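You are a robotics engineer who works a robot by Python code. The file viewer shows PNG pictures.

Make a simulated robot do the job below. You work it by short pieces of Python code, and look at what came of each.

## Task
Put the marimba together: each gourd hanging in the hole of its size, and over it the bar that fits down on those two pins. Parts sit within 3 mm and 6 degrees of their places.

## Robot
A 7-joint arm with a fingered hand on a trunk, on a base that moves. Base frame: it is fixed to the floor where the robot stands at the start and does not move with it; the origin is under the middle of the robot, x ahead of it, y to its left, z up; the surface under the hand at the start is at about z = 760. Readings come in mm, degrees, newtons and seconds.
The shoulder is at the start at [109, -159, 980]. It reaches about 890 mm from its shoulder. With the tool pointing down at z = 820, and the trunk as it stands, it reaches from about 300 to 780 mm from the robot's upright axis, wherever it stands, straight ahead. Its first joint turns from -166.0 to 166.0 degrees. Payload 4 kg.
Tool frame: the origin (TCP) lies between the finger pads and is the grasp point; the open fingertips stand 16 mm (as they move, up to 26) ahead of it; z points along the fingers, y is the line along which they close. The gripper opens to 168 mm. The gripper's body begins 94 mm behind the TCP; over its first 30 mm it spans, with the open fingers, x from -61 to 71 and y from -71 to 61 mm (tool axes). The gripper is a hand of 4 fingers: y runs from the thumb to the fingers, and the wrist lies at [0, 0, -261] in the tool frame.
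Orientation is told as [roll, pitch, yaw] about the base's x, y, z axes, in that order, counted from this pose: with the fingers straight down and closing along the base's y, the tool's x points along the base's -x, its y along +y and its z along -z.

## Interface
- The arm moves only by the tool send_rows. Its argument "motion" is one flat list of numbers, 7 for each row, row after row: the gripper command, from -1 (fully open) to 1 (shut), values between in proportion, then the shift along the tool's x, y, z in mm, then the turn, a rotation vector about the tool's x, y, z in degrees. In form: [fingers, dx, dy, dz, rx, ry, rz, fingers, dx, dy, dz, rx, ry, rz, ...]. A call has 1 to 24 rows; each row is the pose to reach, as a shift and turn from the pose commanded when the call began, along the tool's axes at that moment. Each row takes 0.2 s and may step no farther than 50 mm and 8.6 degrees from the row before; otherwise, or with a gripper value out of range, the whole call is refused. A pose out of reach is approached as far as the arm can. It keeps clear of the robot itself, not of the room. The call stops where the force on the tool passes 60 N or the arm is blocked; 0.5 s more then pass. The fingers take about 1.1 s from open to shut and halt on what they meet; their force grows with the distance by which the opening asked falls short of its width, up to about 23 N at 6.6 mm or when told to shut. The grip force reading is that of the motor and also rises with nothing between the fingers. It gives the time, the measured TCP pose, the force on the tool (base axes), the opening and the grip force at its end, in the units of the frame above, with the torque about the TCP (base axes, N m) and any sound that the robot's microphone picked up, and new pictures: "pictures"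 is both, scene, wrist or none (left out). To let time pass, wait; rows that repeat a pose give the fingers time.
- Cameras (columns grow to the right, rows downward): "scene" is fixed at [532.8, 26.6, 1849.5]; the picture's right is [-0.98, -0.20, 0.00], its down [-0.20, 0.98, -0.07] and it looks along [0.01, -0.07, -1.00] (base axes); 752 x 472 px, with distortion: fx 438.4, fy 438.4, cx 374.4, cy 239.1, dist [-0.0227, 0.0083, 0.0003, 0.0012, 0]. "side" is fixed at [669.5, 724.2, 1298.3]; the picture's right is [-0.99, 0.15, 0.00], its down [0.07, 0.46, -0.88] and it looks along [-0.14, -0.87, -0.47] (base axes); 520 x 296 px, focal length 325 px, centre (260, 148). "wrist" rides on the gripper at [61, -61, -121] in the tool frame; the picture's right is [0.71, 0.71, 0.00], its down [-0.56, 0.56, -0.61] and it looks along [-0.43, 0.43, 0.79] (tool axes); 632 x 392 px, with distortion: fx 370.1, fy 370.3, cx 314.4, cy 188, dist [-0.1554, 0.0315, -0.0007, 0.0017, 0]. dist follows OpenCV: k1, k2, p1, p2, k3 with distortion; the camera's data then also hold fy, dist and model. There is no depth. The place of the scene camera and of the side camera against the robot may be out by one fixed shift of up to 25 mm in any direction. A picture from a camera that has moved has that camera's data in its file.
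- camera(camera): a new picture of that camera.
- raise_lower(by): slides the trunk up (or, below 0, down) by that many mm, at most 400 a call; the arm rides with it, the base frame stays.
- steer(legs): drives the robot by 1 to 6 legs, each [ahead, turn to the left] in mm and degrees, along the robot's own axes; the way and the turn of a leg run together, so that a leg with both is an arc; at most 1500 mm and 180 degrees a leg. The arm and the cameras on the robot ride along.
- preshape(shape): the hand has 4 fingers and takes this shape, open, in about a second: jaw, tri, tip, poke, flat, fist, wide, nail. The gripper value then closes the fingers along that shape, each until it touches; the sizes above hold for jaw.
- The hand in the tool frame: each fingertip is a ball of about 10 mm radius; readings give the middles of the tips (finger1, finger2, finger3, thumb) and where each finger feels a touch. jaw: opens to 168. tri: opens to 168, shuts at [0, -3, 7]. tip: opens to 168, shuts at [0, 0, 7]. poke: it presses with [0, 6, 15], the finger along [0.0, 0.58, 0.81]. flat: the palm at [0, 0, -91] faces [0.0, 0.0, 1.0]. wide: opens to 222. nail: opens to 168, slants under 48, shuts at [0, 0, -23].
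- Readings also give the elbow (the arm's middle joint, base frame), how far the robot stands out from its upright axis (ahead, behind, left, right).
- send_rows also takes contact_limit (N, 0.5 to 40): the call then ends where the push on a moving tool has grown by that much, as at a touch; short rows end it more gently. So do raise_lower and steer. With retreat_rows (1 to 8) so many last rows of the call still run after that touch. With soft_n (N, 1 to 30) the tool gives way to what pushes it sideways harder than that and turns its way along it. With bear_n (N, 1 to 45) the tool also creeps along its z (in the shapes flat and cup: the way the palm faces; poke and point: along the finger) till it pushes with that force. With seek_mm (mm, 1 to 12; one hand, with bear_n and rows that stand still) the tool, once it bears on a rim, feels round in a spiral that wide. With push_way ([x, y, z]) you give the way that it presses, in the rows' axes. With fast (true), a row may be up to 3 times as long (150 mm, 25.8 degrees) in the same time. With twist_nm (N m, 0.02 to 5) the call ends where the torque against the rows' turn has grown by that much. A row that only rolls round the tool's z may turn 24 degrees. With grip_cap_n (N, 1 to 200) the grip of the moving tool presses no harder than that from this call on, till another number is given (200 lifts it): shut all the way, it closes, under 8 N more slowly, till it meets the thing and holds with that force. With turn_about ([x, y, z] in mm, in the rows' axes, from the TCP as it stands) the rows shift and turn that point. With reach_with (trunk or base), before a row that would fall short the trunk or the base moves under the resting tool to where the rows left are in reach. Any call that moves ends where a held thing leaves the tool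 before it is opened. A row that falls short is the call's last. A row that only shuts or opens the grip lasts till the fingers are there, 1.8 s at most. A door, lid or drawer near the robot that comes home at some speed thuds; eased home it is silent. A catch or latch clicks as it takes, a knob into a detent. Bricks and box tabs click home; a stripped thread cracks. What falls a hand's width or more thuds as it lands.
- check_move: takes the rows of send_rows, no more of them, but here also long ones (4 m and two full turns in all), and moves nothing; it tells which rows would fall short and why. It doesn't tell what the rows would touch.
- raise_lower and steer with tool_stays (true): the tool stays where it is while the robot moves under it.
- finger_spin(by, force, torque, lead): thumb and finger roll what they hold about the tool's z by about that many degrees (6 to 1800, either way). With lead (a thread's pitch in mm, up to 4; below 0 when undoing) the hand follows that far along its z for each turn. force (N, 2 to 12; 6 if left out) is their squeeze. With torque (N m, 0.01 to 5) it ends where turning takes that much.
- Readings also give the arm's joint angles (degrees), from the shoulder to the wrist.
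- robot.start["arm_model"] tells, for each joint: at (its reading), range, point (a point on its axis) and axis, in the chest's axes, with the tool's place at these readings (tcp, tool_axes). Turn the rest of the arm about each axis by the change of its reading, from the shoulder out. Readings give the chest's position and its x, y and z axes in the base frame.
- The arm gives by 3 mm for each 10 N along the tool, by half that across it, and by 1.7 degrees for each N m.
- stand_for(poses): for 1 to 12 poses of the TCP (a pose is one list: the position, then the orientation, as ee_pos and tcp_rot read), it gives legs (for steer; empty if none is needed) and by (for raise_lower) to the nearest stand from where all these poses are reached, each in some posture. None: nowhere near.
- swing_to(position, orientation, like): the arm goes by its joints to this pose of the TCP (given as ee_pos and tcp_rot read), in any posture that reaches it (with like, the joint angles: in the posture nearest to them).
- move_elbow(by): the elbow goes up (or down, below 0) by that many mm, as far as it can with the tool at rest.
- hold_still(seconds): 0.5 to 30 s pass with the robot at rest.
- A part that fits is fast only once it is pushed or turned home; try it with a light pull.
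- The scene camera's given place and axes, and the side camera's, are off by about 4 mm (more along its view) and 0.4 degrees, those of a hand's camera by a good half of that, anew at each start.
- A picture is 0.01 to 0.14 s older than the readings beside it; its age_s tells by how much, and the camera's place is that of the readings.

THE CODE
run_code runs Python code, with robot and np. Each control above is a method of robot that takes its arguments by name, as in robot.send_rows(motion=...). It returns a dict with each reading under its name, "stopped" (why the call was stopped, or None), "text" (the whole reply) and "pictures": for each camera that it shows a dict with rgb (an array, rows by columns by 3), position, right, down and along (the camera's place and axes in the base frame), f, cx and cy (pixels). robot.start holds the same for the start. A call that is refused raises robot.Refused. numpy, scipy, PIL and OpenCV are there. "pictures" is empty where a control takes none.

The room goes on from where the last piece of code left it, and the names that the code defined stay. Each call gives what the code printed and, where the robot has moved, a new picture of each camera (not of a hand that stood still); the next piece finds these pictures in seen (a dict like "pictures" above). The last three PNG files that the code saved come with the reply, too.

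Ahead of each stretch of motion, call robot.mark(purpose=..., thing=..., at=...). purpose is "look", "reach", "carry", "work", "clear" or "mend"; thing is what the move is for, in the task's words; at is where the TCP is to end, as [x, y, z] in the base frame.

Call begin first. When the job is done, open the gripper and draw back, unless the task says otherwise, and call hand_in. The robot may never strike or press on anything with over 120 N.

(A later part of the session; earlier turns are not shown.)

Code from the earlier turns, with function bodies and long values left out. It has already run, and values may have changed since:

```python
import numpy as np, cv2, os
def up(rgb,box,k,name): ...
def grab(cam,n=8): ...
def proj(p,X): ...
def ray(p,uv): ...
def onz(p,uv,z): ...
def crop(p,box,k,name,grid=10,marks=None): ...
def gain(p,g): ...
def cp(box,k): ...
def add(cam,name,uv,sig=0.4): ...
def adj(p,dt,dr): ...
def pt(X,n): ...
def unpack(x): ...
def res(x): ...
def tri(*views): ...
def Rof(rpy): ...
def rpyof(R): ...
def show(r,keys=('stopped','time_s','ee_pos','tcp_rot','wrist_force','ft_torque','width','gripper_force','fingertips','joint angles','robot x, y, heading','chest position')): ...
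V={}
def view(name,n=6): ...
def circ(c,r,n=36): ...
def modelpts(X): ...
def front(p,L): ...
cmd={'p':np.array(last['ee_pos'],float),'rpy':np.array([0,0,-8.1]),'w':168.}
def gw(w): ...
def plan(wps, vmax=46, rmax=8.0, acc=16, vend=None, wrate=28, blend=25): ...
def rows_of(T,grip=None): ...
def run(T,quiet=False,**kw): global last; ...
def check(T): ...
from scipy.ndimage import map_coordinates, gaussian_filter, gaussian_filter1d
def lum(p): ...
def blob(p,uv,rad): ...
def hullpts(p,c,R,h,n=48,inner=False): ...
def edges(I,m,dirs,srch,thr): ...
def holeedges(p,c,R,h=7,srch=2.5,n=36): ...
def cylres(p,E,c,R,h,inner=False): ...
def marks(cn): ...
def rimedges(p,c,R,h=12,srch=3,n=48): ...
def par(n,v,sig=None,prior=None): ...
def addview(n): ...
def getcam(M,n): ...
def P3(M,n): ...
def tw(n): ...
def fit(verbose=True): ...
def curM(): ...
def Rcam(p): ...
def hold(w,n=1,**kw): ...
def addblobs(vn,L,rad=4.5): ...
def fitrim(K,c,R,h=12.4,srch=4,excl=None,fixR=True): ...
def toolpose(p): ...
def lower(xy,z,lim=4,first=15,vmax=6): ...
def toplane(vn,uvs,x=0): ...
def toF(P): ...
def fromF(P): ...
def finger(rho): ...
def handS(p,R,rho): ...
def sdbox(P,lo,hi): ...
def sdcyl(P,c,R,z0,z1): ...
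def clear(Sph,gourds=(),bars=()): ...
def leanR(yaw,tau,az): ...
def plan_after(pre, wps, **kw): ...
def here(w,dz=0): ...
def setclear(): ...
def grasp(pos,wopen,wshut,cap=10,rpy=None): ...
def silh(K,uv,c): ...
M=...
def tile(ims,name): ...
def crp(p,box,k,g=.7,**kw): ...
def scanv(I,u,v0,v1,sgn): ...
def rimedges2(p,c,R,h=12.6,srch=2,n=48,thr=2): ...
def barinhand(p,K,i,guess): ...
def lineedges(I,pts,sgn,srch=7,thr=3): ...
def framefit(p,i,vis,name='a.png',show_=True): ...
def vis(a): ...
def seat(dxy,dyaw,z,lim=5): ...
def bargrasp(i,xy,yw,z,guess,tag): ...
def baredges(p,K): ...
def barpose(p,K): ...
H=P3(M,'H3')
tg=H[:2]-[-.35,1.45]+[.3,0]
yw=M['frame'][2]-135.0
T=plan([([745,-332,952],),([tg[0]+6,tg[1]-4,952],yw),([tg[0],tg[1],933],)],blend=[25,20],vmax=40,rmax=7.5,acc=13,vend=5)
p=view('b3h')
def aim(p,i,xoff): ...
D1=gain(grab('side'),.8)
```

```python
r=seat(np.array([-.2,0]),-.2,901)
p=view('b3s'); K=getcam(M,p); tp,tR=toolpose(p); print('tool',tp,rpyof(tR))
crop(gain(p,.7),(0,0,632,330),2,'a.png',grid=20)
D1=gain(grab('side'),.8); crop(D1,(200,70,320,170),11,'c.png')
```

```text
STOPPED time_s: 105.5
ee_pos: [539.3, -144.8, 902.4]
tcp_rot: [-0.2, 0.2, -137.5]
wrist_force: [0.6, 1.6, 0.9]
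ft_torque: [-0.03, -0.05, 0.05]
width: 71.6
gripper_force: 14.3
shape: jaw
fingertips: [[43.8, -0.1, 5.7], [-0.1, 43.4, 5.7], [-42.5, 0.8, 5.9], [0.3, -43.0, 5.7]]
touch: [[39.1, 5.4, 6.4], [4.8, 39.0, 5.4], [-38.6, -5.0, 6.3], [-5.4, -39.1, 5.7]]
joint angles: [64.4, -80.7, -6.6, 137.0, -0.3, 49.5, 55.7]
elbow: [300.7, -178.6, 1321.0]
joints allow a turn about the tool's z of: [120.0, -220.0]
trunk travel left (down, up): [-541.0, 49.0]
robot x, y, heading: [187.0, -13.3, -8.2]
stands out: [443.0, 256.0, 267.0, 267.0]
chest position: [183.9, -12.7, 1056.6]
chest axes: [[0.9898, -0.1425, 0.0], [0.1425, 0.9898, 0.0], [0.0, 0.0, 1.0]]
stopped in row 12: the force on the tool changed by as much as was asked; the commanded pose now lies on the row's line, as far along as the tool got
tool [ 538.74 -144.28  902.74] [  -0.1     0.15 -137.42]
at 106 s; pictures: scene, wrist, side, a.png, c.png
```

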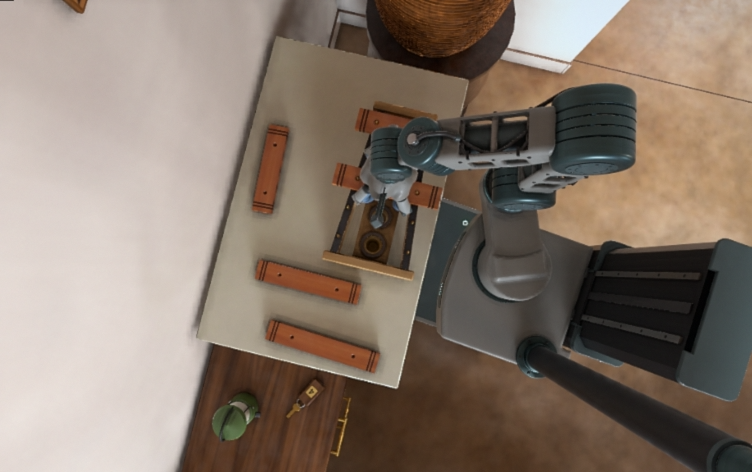

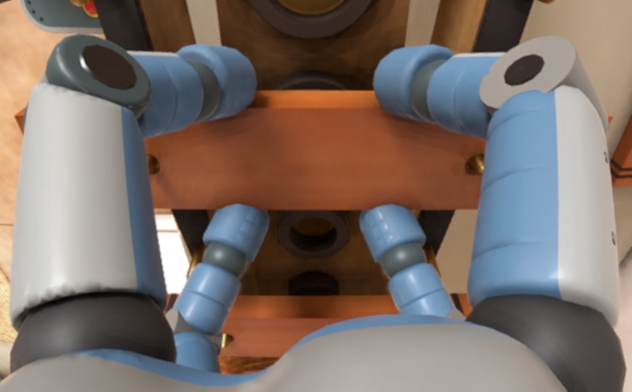

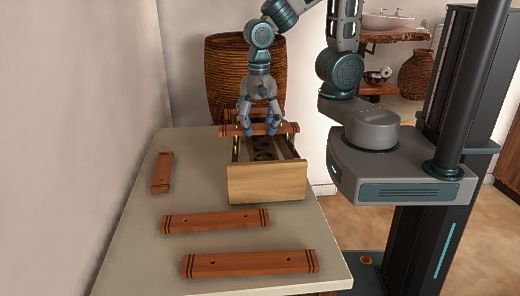

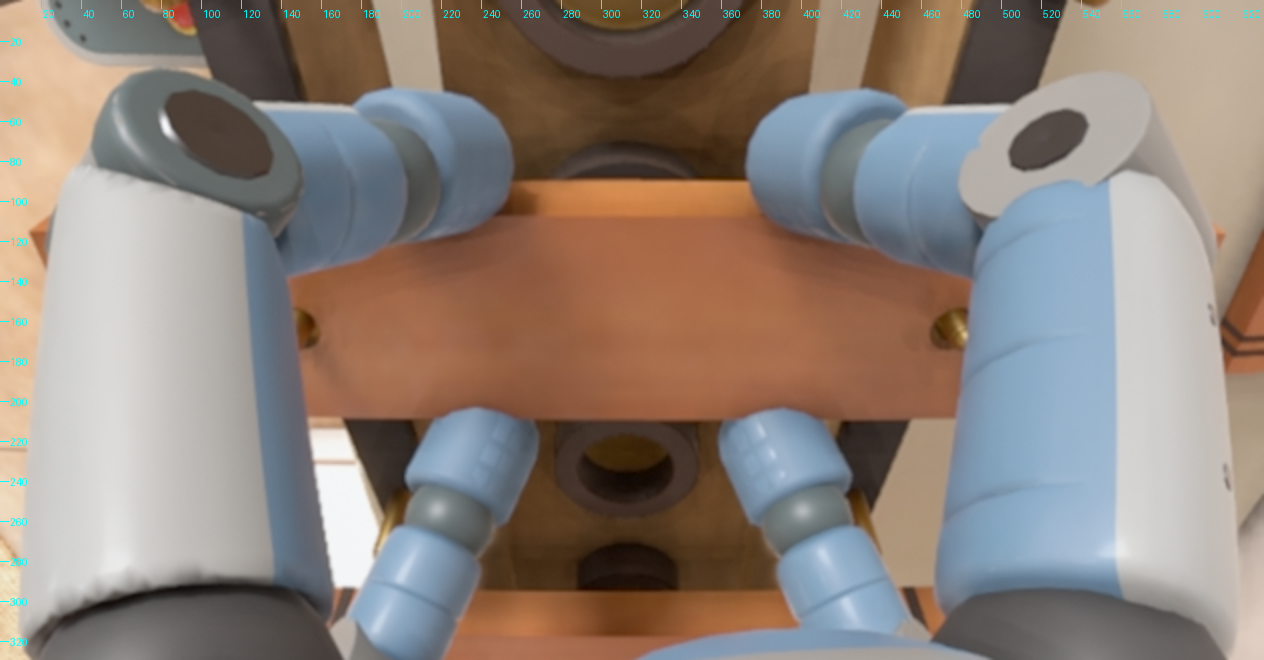

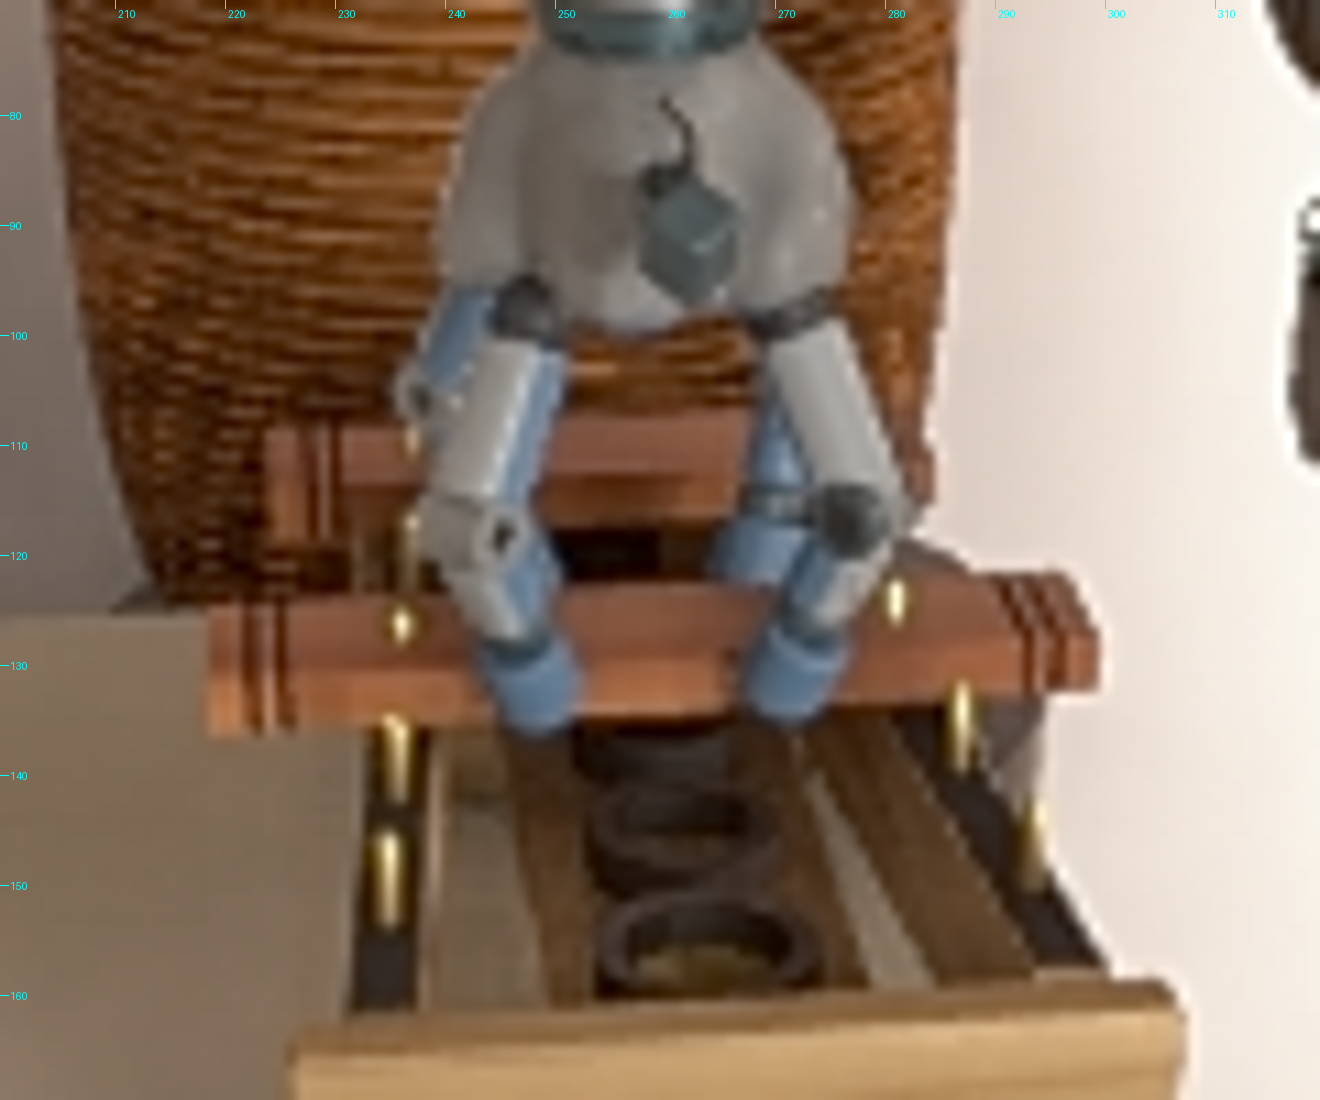

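```python
cmd['p'][2]=902.7
b=M['b5']; x,y=cmd['p'][:2]; yw=-135+b[2]
T=plan_after([here(80,.3),here(84,1)],[([x,y,952],None,86),([b[0]-6,b[1]-30,945],yw,108),([b[0],b[1],835],yw,108)],blend=[30,55])
print(min(min(clear(handS(q[:3],Rof(q[3:6]),q[6]/2+8),bars=[1]).values()) for q in T[3:]),yw)
c=check(np.r_[T,[np.r_[b[0],b[1],778,0,0,yw,96]]])
def barfound(p,i):
    K=getcam(M,p); tp,tR=toolpose(p); print('tool',tp,rpyof(tR))
    gs=proj(K,[P3(M,f'b{i}b'),P3(M,f'b{i}a')]); gs=gs[np.argsort(-gs[:,0])]
    hs=[blob(p,q,8) for q in gs]; print(gs,hs)
    crop(gain(p,.7),(0,0,632,330),2,'a.png',grid=20,marks=np.r_[gs,[h for h in hs if h is not None]] if any(h is not None for h in hs) else gs)
    if all(h is not None for h in hs):
        P=onz(K,hs,776.3); print('centre',P.mean(0),'spacing',np.linalg.norm(P[0]-P[1]),'heading',np.degrees(np.arctan2(*(P[0]-P[1])[1::-1])),M[f'b{i}'])
if 'every row is in reach' in c['text']:
    robot.mark(purpose='clear',thing='middle bar',at=[x,y,904])
    run(T[:2],quiet=True)
    p=view('b3r'); crop(gain(p,.7),(0,0,632,330),2,'b.png',grid=20)
    robot.mark(purpose='reach',thing='longest bar',at=[b[0],b[1],780])
    run(T[2:])
    p=view('b5v'); barfound(p,5)
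```

```text
23.3 -140.68976059319002
17 rows; every row is in reach
fingertips at the last pose, as now bent (base frame): [[650.0, 279.0, 772.0], [644.0, 219.0, 772.0], [583.0, 225.0, 772.0], [590.0, 285.0, 772.0]]
stopped: None | time_s: 110.3 | ee_pos: [615.4, 252.9, 833.1] | tcp_rot: [-0.1, -0.1, -141.0] | wrist_force: [0.3, 0.2, 0.3] | ft_torque: [-0.04, 0.01, 0.0] | width: 107.5 | gripper_force: 0.2 | fingertips: [[62.6, -0.2, 7.2], [-1.0, 63.3, 6.2], [-62.9, -0.3, 7.2], [0.3, -62.2, 7.2]] | joint angles: [13.7, -78.8, 30.8, 101.8, -0.2, 47.4, 108.1] | robot x, y, heading: [187.0, -13.3, -8.2] | chest position: [184.7, -13.9, 1054.5] | joints allow a turn about the tool's z of: [60.0, -280.0]
   cmd [615.85 252.23 835.  ] [   0.      0.   -140.69] err [-0.45  0.67 -1.9 ]
tool [614.74 252.08 833.35] [  -0.06   -0.2  -140.94]
[[462.84 106.22]
 [168.5  106.32]] [array([462.5 , 107.05]), array([168.82, 107.63])]
centre [615.74 251.45 776.3 ] spacing 156.1350522048252 heading -5.584251807049288 [615.85 252.23  -5.69]
at 110 s; pictures: scene, wrist, side, b.png, a.png
```

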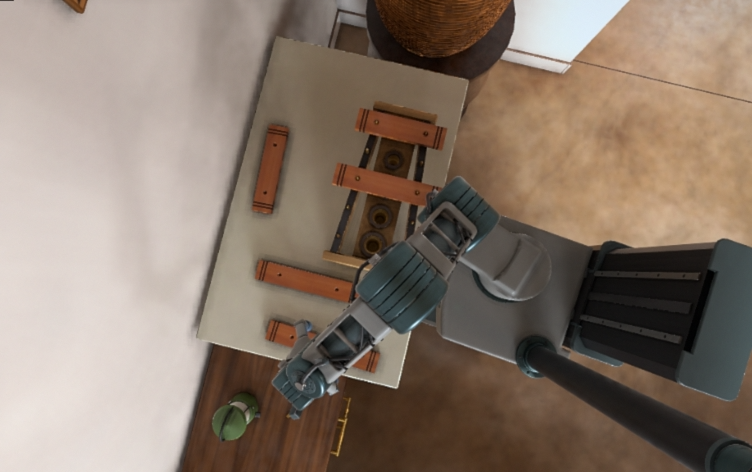

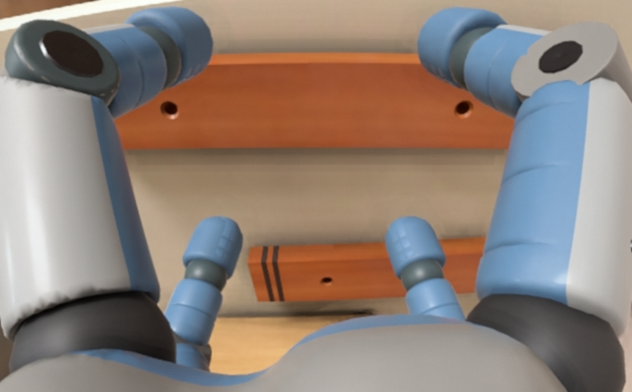

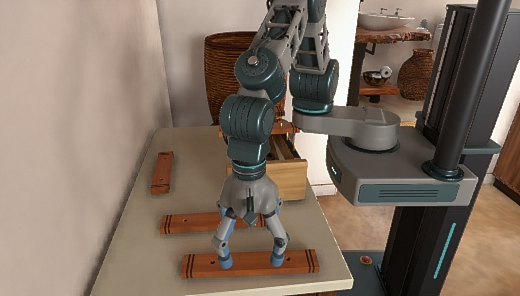

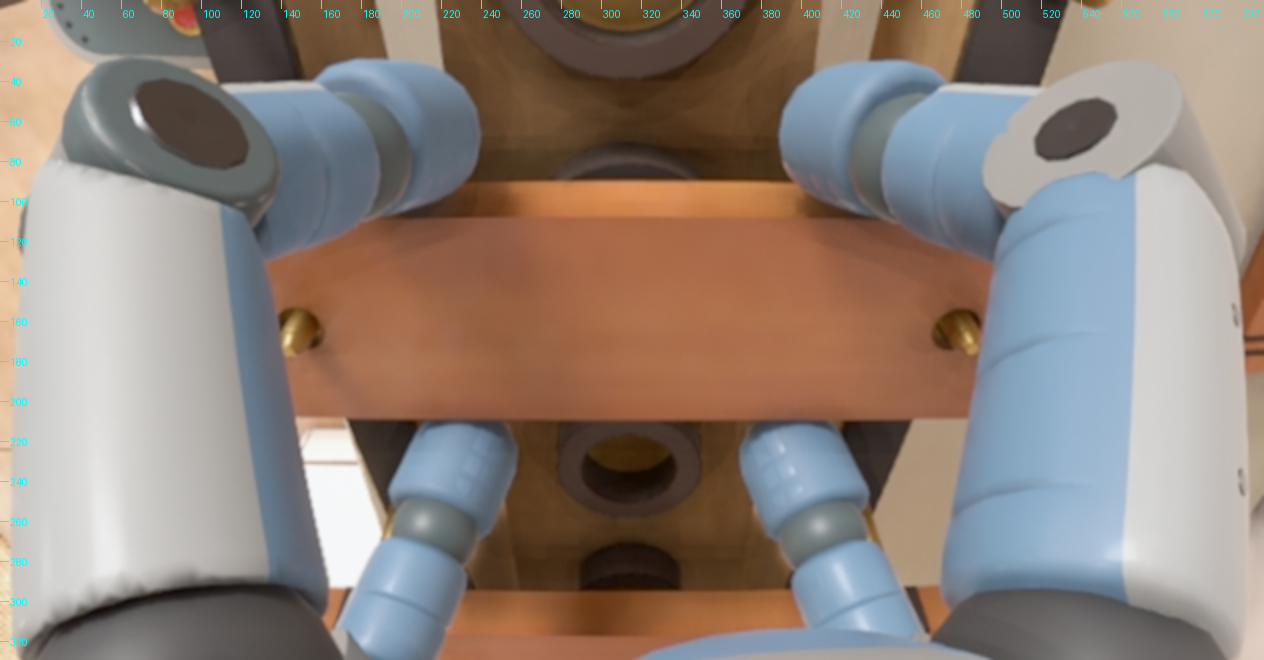

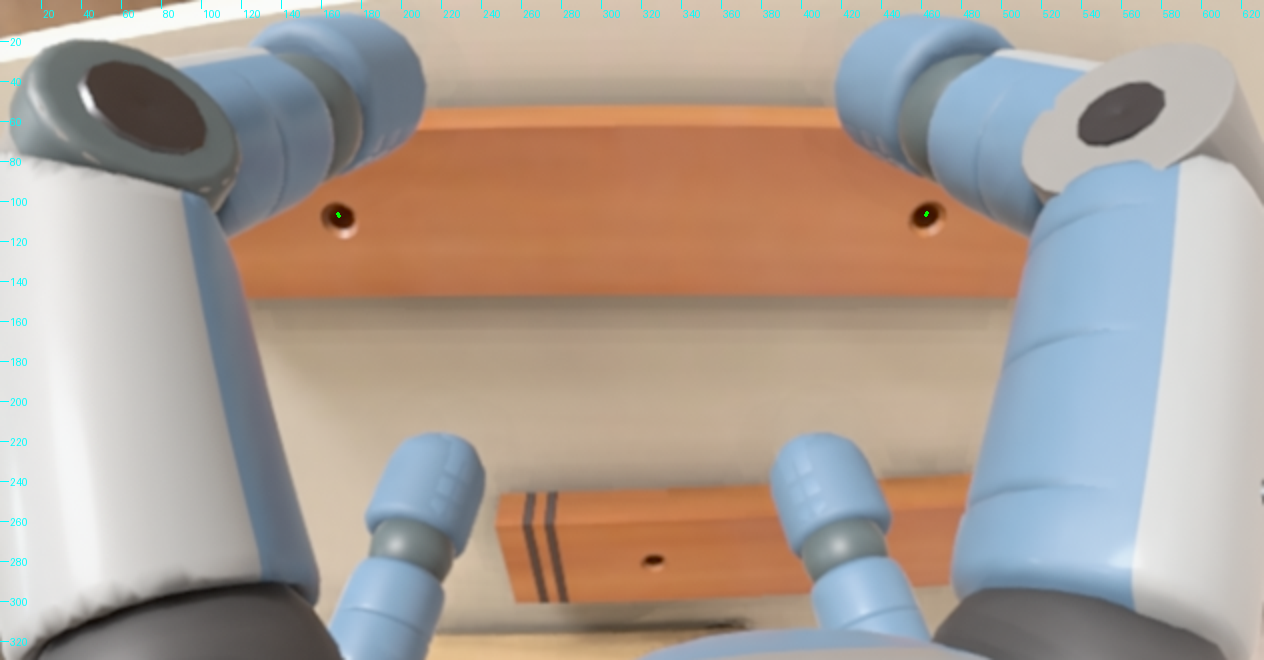

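```python
cmd['w']=108.
p=bargrasp(5,np.array([616.1,250.8]),-140.4,781.2,[(497,161),(128,161)],'b5')
r=hold(60,1,grip_cap_n=15)
p=view('b5c'); crop(gain(p,.7),(0,0,632,330),2,'a.png',grid=20); print(barpose(p,getcam(M,p)),toolpose(p)[0])
```

```text
stopped: None | time_s: 112.9 | ee_pos: [617.2, 250.3, 780.4] | tcp_rot: [-0.1, -0.1, -140.4] | wrist_force: [0.1, -0.1, 0.4] | ft_torque: [-0.03, 0.02, 0.0] | width: 107.5 | gripper_force: 0.0 | fingertips: [[62.6, -0.2, 7.2], [-1.0, 63.3, 6.2], [-62.9, -0.3, 7.2], [0.3, -62.2, 7.2]] | joint angles: [15.8, -80.8, 39.0, 100.7, -0.2, 40.3, 107.4] | robot x, y, heading: [187.0, -13.3, -8.2] | chest position: [185.9, -13.2, 1057.4] | joints allow a turn about the tool's z of: [60.0, -280.0]
   cmd [616.1 250.8 781.2] [   0.     0.  -140.4] err [ 1.1 -0.5 -0.8]
tool [616.04 250.94 780.96] [  -0.11   -0.07 -140.37]
open [615.33 251.96 776.38] -5.450055213965608 [array([497.95, 160.66]), array([124.73, 159.04])] in tool [ 0.11 -1.23  4.59] 134.91740874588987
stopped: None | time_s: 114.2 | ee_pos: [616.6, 251.2, 780.7] | tcp_rot: [-0.1, -0.1, -140.4] | wrist_force: [0.3, -0.1, 0.7] | ft_torque: [-0.04, 0.02, -0.03] | width: 70.6 | gripper_force: 15.1 | fingertips: [[43.1, 0.2, 5.9], [0.3, 44.7, 5.9], [-44.4, 0.4, 6.1], [-0.2, -42.9, 6.5]] | joint angles: [15.9, -80.8, 39.1, 100.8, -0.2, 40.1, 107.4] | robot x, y, heading: [187.0, -13.3, -8.2] | chest position: [185.9, -13.3, 1057.3] | mean force: [-0.01, -0.08, -0.08] | touch: [[38.7, 5.0, 6.1], [5.1, 38.9, 6.0], [-39.4, -4.8, 6.0], [-5.0, -37.8, 6.0]] | joints allow a turn about the tool's z of: [60.0, -280.0]
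   cmd [616.1 250.8 781.2] [   0.     0.  -140.4] err [ 0.5  0.4 -0.5]
{'far': np.float64(-21.08), 'near': np.float64(25.65), 'ang': np.float64(0.16), 'n': 26, 'nearg': np.float64(9.3), 'ex': array([ 1.  , -0.09,  0.  ])} [617.08 251.02 781.24]
at 114 s; pictures: scene, wrist, side, b.png, a.png
```

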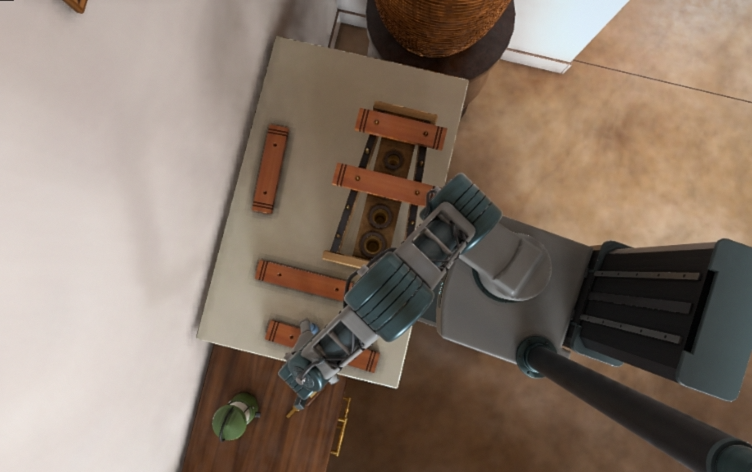

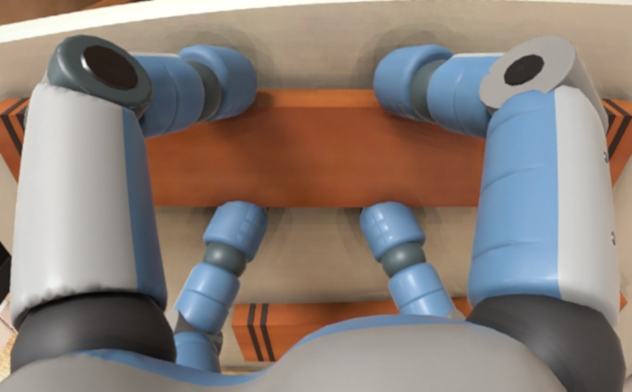

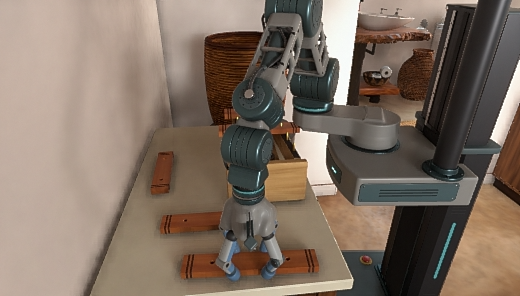

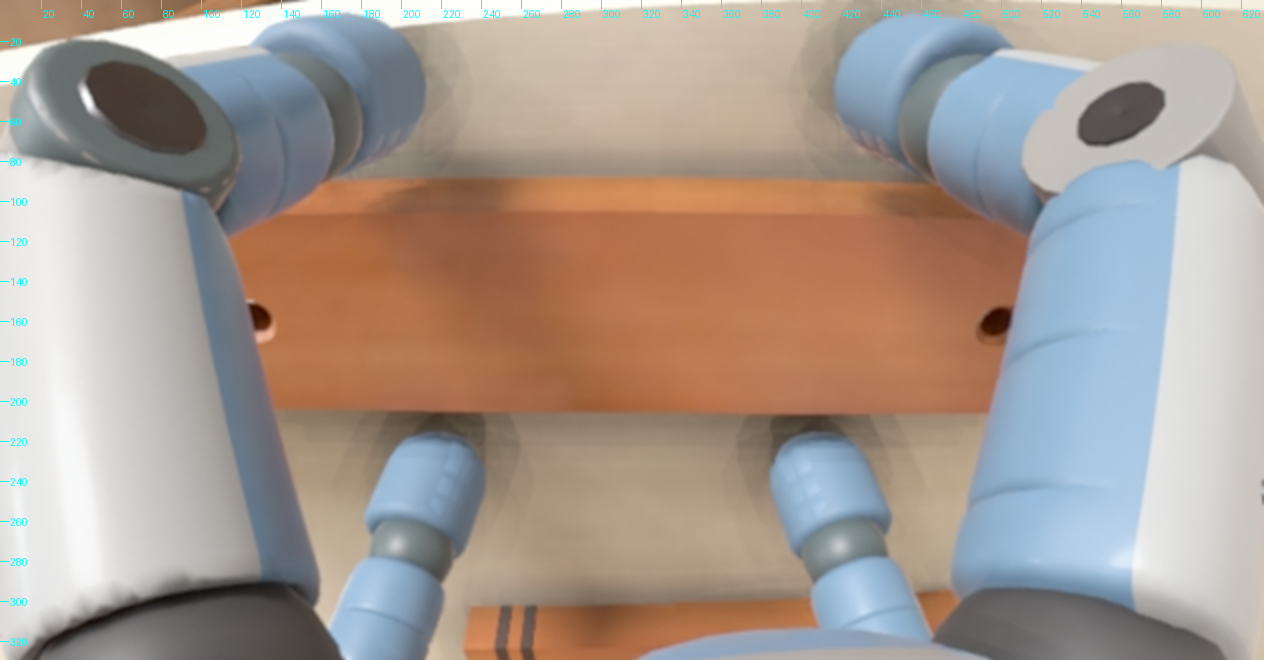

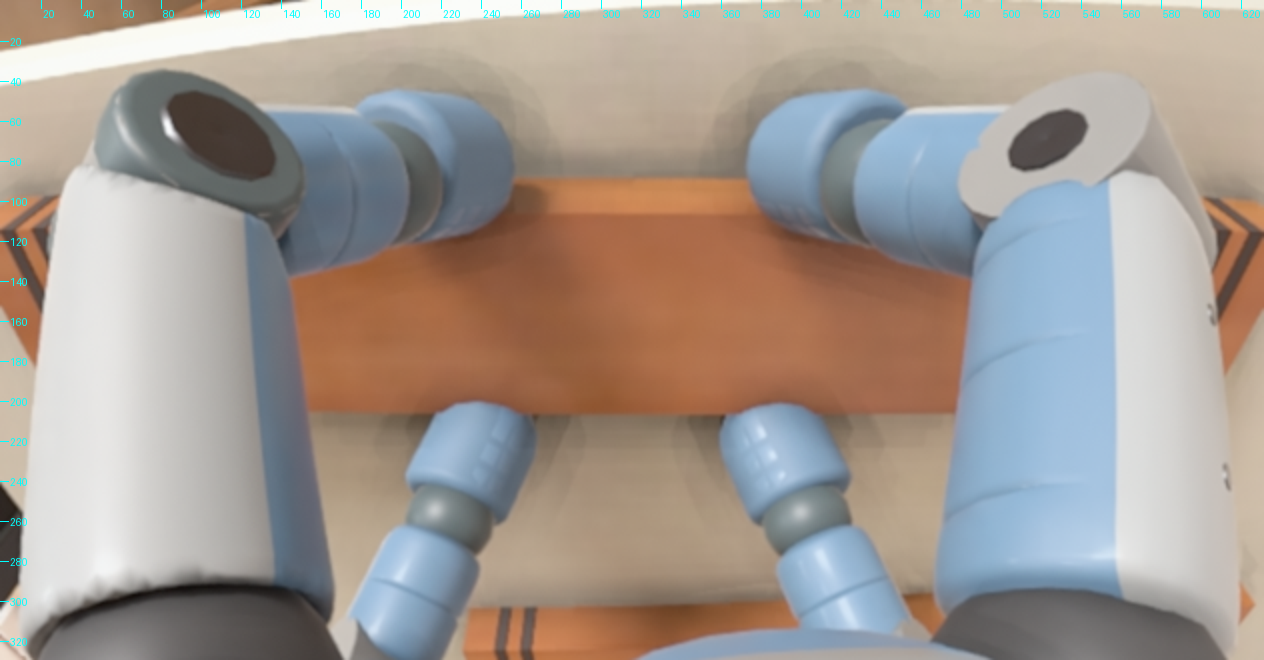

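```python
def stripes(p,dz,vs=(125,130,135,140,145,150),win=((0,24),(608,631))):
    K=getcam(M,p); tp,tR=toolpose(p); ex=barpose(p,K)['ex']; I=p['f32'][...,0]; out=[]
    for a,b_ in win:
        xs=[]
        for v in vs:
            t=np.arange(a,b_,.1); pr=gaussian_filter1d(map_coordinates(I,[np.full_like(t,v),t],order=1),8)
            k=[j for j in range(15,len(t)-15) if pr[j]==pr[j-15:j+16].min() and pr[j]<.62*pr.max()]
            xs.append([round(float((onz(K,(t[j],v),tp[2]-dz)[0]-tp)@ex),1) for j in k])
        out.append(xs)
    return out
print(stripes(p,2.5))
K=getcam(M,p); tp,tR=toolpose(p); ex=barpose(p,K)['ex']
print('ends',(onz(K,[(3.5,160),(14,178),(622,160),(612,178)],tp[2]-2.5)-tp)@ex)
tile([crp(p,(0,90,50,200),9),crp(p,(585,90,632,200),9)],'a.png')
```

```text
[[[-126.3, -119.3], [-126.3], [-126.2], [-126.3], [-126.0], [-126.9]], [[120.2, 127.0], [126.9], [127.0], [127.0], [126.9], [126.7]]]
ends [-138.2  -137.77  135.57  135.51]
at 114 s; pictures: a.png
```

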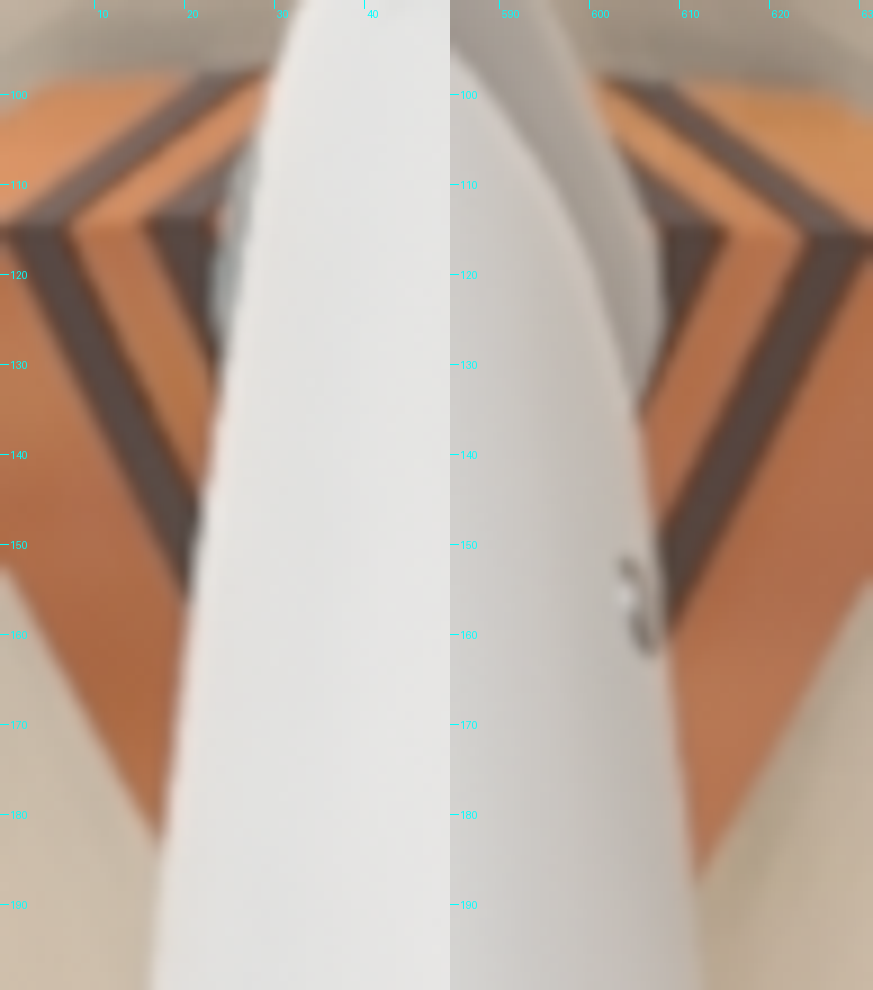

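```python
q=V['b3c']; K=getcam(M,q); tp,tR=toolpose(q); ex=barpose(q,K)['ex']; print('b3 corners',(onz(K,[(14.3,115.3),(612.3,117)],tp[2]-.8)-tp)@ex)
def aim(p,i,xoff,vis_=None):
    K=getcam(M,p); tp,tR=toolpose(p); print('tool',tp,rpyof(tR))
    bp=barpose(p,K); print(bp); ex=bp['ex']; ey=np.cross([0,0,1],ex)
    k=47.4/(bp['near']-bp['far']); cy=(K['position']-tp)@ey; cz=K['position'][2]-tp[2]
    yo=cy-(cy-(bp['far']+bp['near'])/2)*k; top=K['position'][2]-(cz+.8)*k
    c=tp+ex*xoff+ey*yo; hd=np.degrees(np.arctan2(ex[1],ex[0]))+bp['ang']
    o=framefit(p,i,vis_ or vis)
    dx=np.mean([o[-1,8],o[1,8]]) if (-1,8) in o and (1,8) in o else None
    print('bar',c,hd,'yo %.2f top %.1f'%(yo,top),'pins',P3(M,f'H{i}'),'rails dx',dx,'model corr',P3(M,f'H{i}')[:2]-c[:2],'dyaw',M['frame'][2]-hd)
    return o
H=P3(M,'H5'); tg=H[:2]-[-.6,1.2]; yw=M['frame'][2]-135.1
T=plan([([614,247,950],),([tg[0]+5,tg[1]+7,952],yw),([tg[0],tg[1],934.5],)],blend=[60,20],vmax=40,rmax=7.5,acc=13,vend=5)
for q in T: print(q)
c=check(T)
if 'every row is in reach' in c['text']:
    robot.mark(purpose='carry',thing='longest bar',at=[tg[0],tg[1],904])
    run(T); p=view('b5h'); o=aim(p,5,-.6)
    D1=gain(grab('side'),.8); crop(D1,(195,80,345,190),9,'c.png')
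```

```text
b3 corners [-118.64  118.58]
[ 615.98  250.58  791.12    0.      0.   -140.4    60.  ]
[ 615.7   250.07  813.44    0.      0.   -140.4    60.  ]
[ 615.27  249.29  848.15    0.      0.   -140.4    60.  ]
[ 614.79  248.43  886.31    0.      0.   -140.4    60.  ]
[ 612.64  241.09  923.32    0.      0.   -140.32   60.  ]
[ 605.27  213.33  946.79    0.      0.   -139.98   60.  ]
[ 595.75  176.75  950.56    0.      0.   -139.53   60.  ]
[ 586.15  139.81  950.85    0.      0.   -139.07   60.  ]
[ 576.56  102.88  951.15    0.      0.   -138.61   60.  ]
[ 566.96   65.94  951.44    0.      0.   -138.15   60.  ]
[ 557.37   29.01  951.73    0.      0.   -137.7    60.  ]
[ 549.67    0.6   950.23    0.      0.   -137.35   60.  ]
[ 544.82  -10.03  938.78    0.      0.   -137.28   60.  ]
[ 543.6   -11.74  934.5     0.      0.   -137.28   60.  ]
14 rows; every row is in reach
fingertips at the last pose, as now bent (base frame): [[576.0, 17.0, 928.0], [574.0, -44.0, 928.0], [512.0, -42.0, 928.0], [515.0, 20.0, 928.0]]
stopped: None | time_s: 117.4 | ee_pos: [544.1, -11.4, 933.2] | tcp_rot: [-0.1, -0.1, -137.4] | wrist_force: [-0.1, 0.3, -1.3] | ft_torque: [0.01, -0.04, 0.02] | width: 70.3 | gripper_force: 14.8 | fingertips: [[43.1, 0.2, 5.9], [-0.3, 42.5, 6.0], [-43.3, 0.0, 6.0], [-0.2, -42.9, 6.5]] | joint angles: [43.5, -87.0, -11.6, 134.6, -0.1, 57.1, 82.8] | robot x, y, heading: [187.0, -13.3, -8.2] | chest position: [185.8, -13.4, 1057.4] | touch: [[38.9, 5.1, 6.5], [5.0, 39.3, 5.9], [-39.0, -4.6, 5.6], [-5.1, -37.7, 5.8]] | joints allow a turn about the tool's z of: [90.0, -250.0]
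   cmd [543.6  -11.74 934.5 ] [   0.      0.   -137.28] err [ 0.5   0.34 -1.3 ]
tool [544.87 -12.43 933.13] [  -0.     -0.12 -137.34]
{'far': np.float64(-21.28), 'near': np.float64(25.83), 'ang': np.float64(0.12), 'n': 30, 'nearg': np.float64(14.2), 'ex': array([ 1.  , -0.04,  0.  ])}
  rim 3 57 [ 0.78 -2.68] res 0.33 v 241
  rim 4 35 [ 1.39 -1.93] res 0.47 v 223
  rim 5 35 [ 1.74 -1.32] res 1.28 v 52
bar [544.35 -10.62 933.13] -2.2185477225052637 yo 1.78 top 931.6 pins [543.   -10.54 859.9 ] rails dx None model corr [-1.35  0.08] dyaw 0.04177327520620766
at 117 s; pictures: scene, wrist, side, a.png, c.png
```

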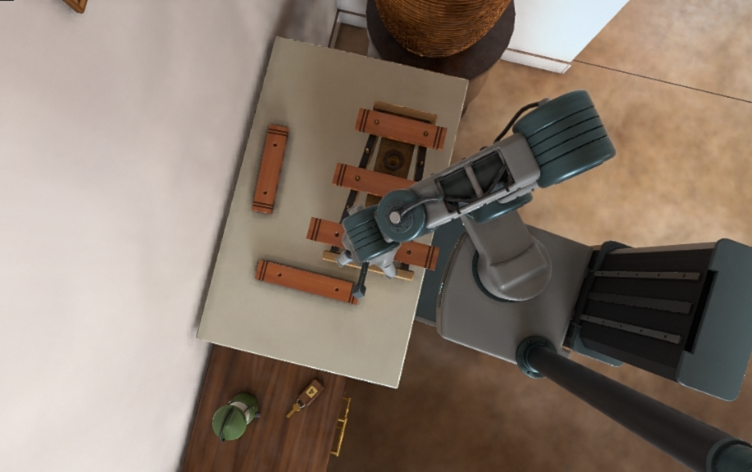

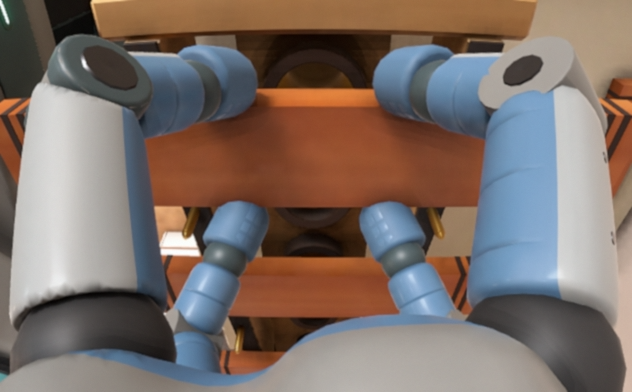

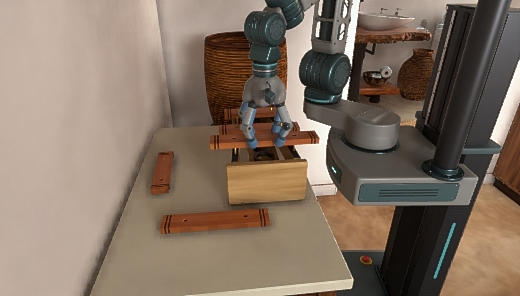

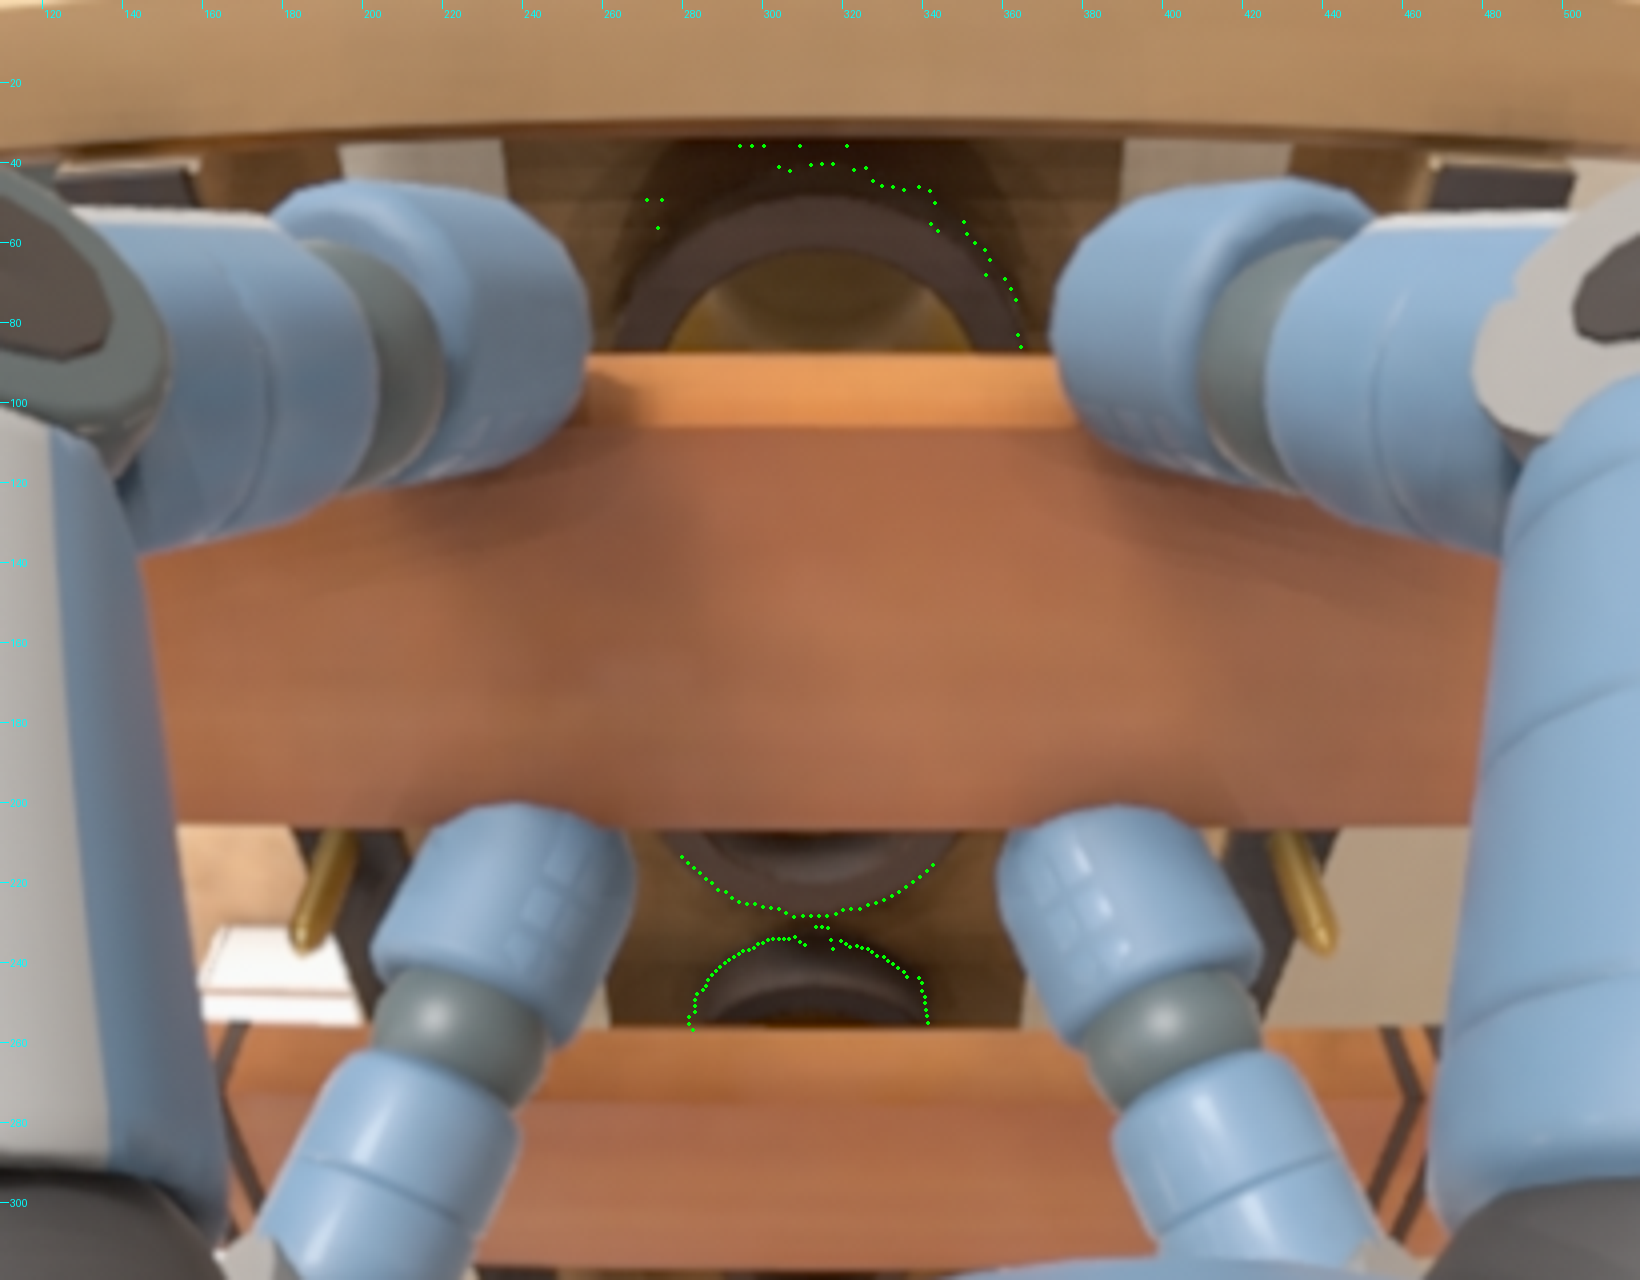

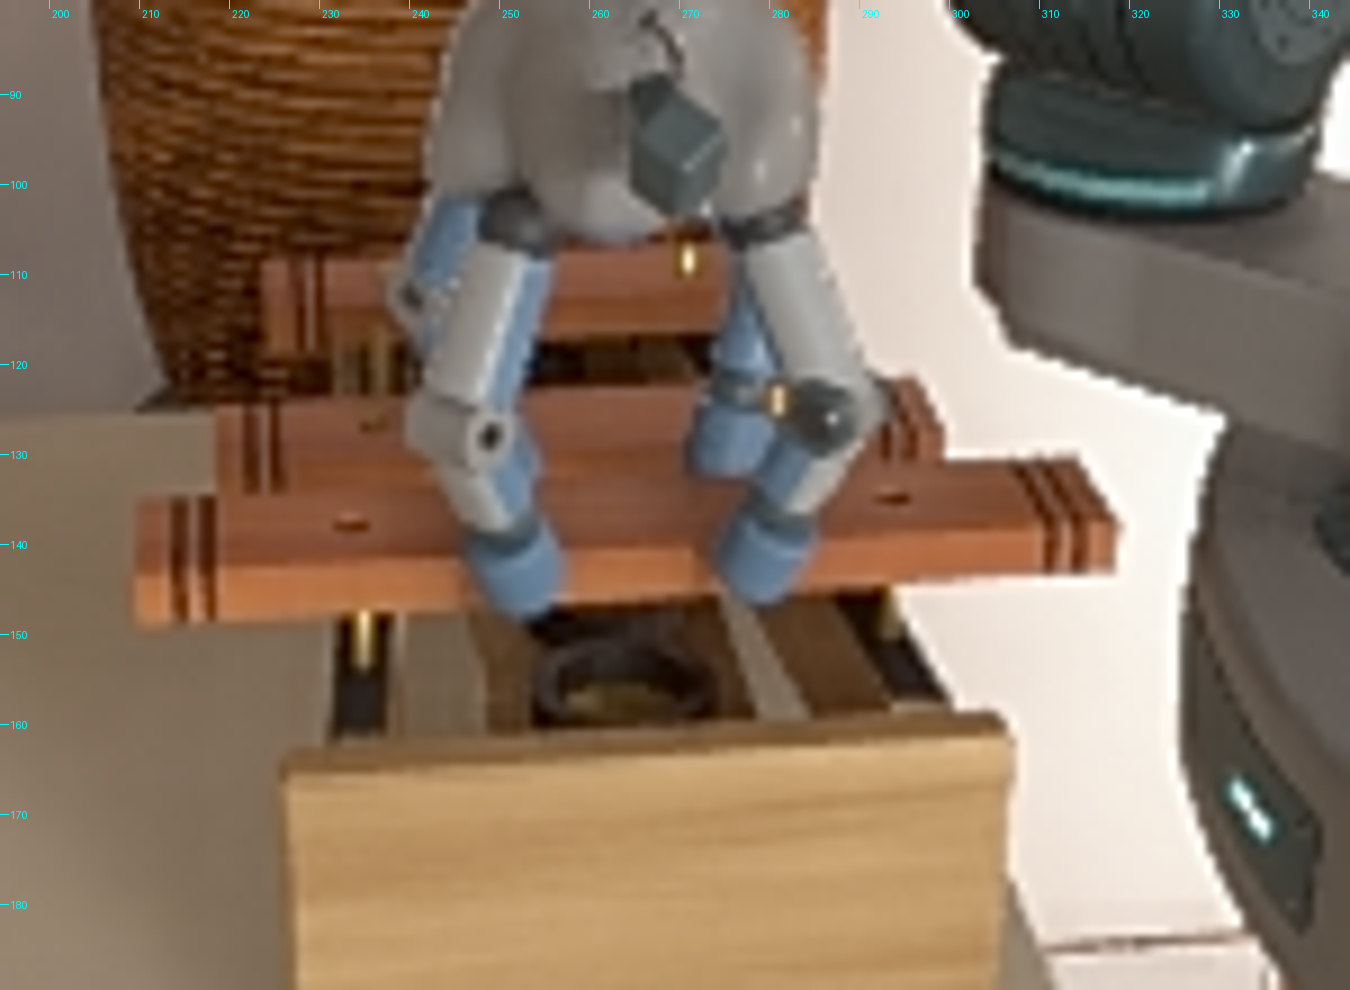

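```python
K=getcam(M,p); ch=cp((110,0),4)
P=onz(K,[ch(302,944),ch(1324,946)],908); print('pins4',toF(P)-toF([P3(M,'Nt4'),P3(M,'Ft4')]))
K3=getcam(M,V['b3h']); print('b3h pin2',toF(onz(K3,[ch(367,937)],908))-toF(P3(M,'Nt2')))
for q,KK,j in((V['b3h'],K3,1),(p,K,3)):
    f=q['f32'][...,0]; out=[]
    for u in(270,350):
        v=scanv(f,u,252,262,1); out.append(toF(onz(KK,(u,v),885.2))[0,1]-66.18*(j-3))
    print('neighbour bottom edge',out)
print('plate inner top edge',[toF(onz(K,(u,scanv(p['f32'][...,0],u,25,36,-1)),879.5))[0,1] for u in(200,314,430)])
print('rail right end',toF(onz(K,[ch(1434,166),ch(1577,174)],885.2)),'shelf edges',toF(onz(K,[ch(503,150),ch(1123,150)],859.9)))
print(stripes(p,1.5))
```

```text
pins4 [[2.02 0.29 0.95]
 [1.3  0.17 0.95]]
b3h pin2 [[-0.08  2.08  0.95]]
neighbour bottom edge [np.float64(23.84248999217725), np.float64(23.987815121990323)]
neighbour bottom edge [np.float64(24.001234924907113), np.float64(23.757669287271764)]
plate inner top edge [np.float64(169.87656304839925), np.float64(169.9926383655427), np.float64(170.0983349822065)]
rail right end [[ 72.52 167.73 885.2 ]
 [ 90.01 167.77 885.2 ]] shelf edges [[-38.12 161.43 859.9 ]
 [ 41.51 161.34 859.9 ]]
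[[[-125.1, -118.0], [-125.0], [-125.0], [-125.1], [-125.0], [-125.5]], [[125.9], [126.0], [126.0], [126.0], [126.0], [125.8]]]
at 117 s; pictures: none, as the robot has not moved
```

```python
r=seat(np.array([-.6,0]),0,902)
p=view('b5s'); K=getcam(M,p); tp,tR=toolpose(p); print('tool',tp,rpyof(tR))
crop(gain(p,.7),(0,0,632,330),2,'a.png',grid=20)
D1=gain(grab('side'),.8); crop(D1,(195,80,345,190),9,'c.png')
```

```text
STOPPED time_s: 120.5
ee_pos: [544.9, -12.5, 905.6]
tcp_rot: [0.0, -0.2, -137.4]
wrist_force: [0.0, -0.1, 0.0]
ft_torque: [-0.05, 0.01, 0.04]
width: 70.3
gripper_force: 15.1
shape: jaw
fingertips: [[43.1, 0.2, 5.9], [-0.3, 42.5, 6.0], [-43.3, 0.0, 6.0], [-0.2, -42.9, 6.5]]
touch: [[38.5, 5.1, 6.3], [5.5, 39.1, 6.4], [-39.1, -4.6, 6.0], [-5.1, -38.1, 6.2]]
joint angles: [43.0, -86.6, -8.3, 138.2, 0.0, 50.3, 82.8]
elbow: [347.0, -150.2, 1320.6]
joints allow a turn about the tool's z of: [90.0, -250.0]
trunk travel left (down, up): [-541.0, 49.0]
robot x, y, heading: [187.0, -13.3, -8.2]
stands out: [429.0, 256.0, 267.0, 267.0]
chest position: [185.8, -13.4, 1057.3]
chest axes: [[0.9898, -0.1425, 0.0], [0.1425, 0.9898, 0.0], [0.0, 0.0, 1.0]]
stopped in row 12: the force on the tool changed by as much as was asked; the commanded pose now lies on the row's line, as far along as the tool got
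tool [543.22 -11.06 904.43] [   0.04   -0.18 -137.36]
at 120 s; pictures: scene, wrist, side, a.png, c.png
```

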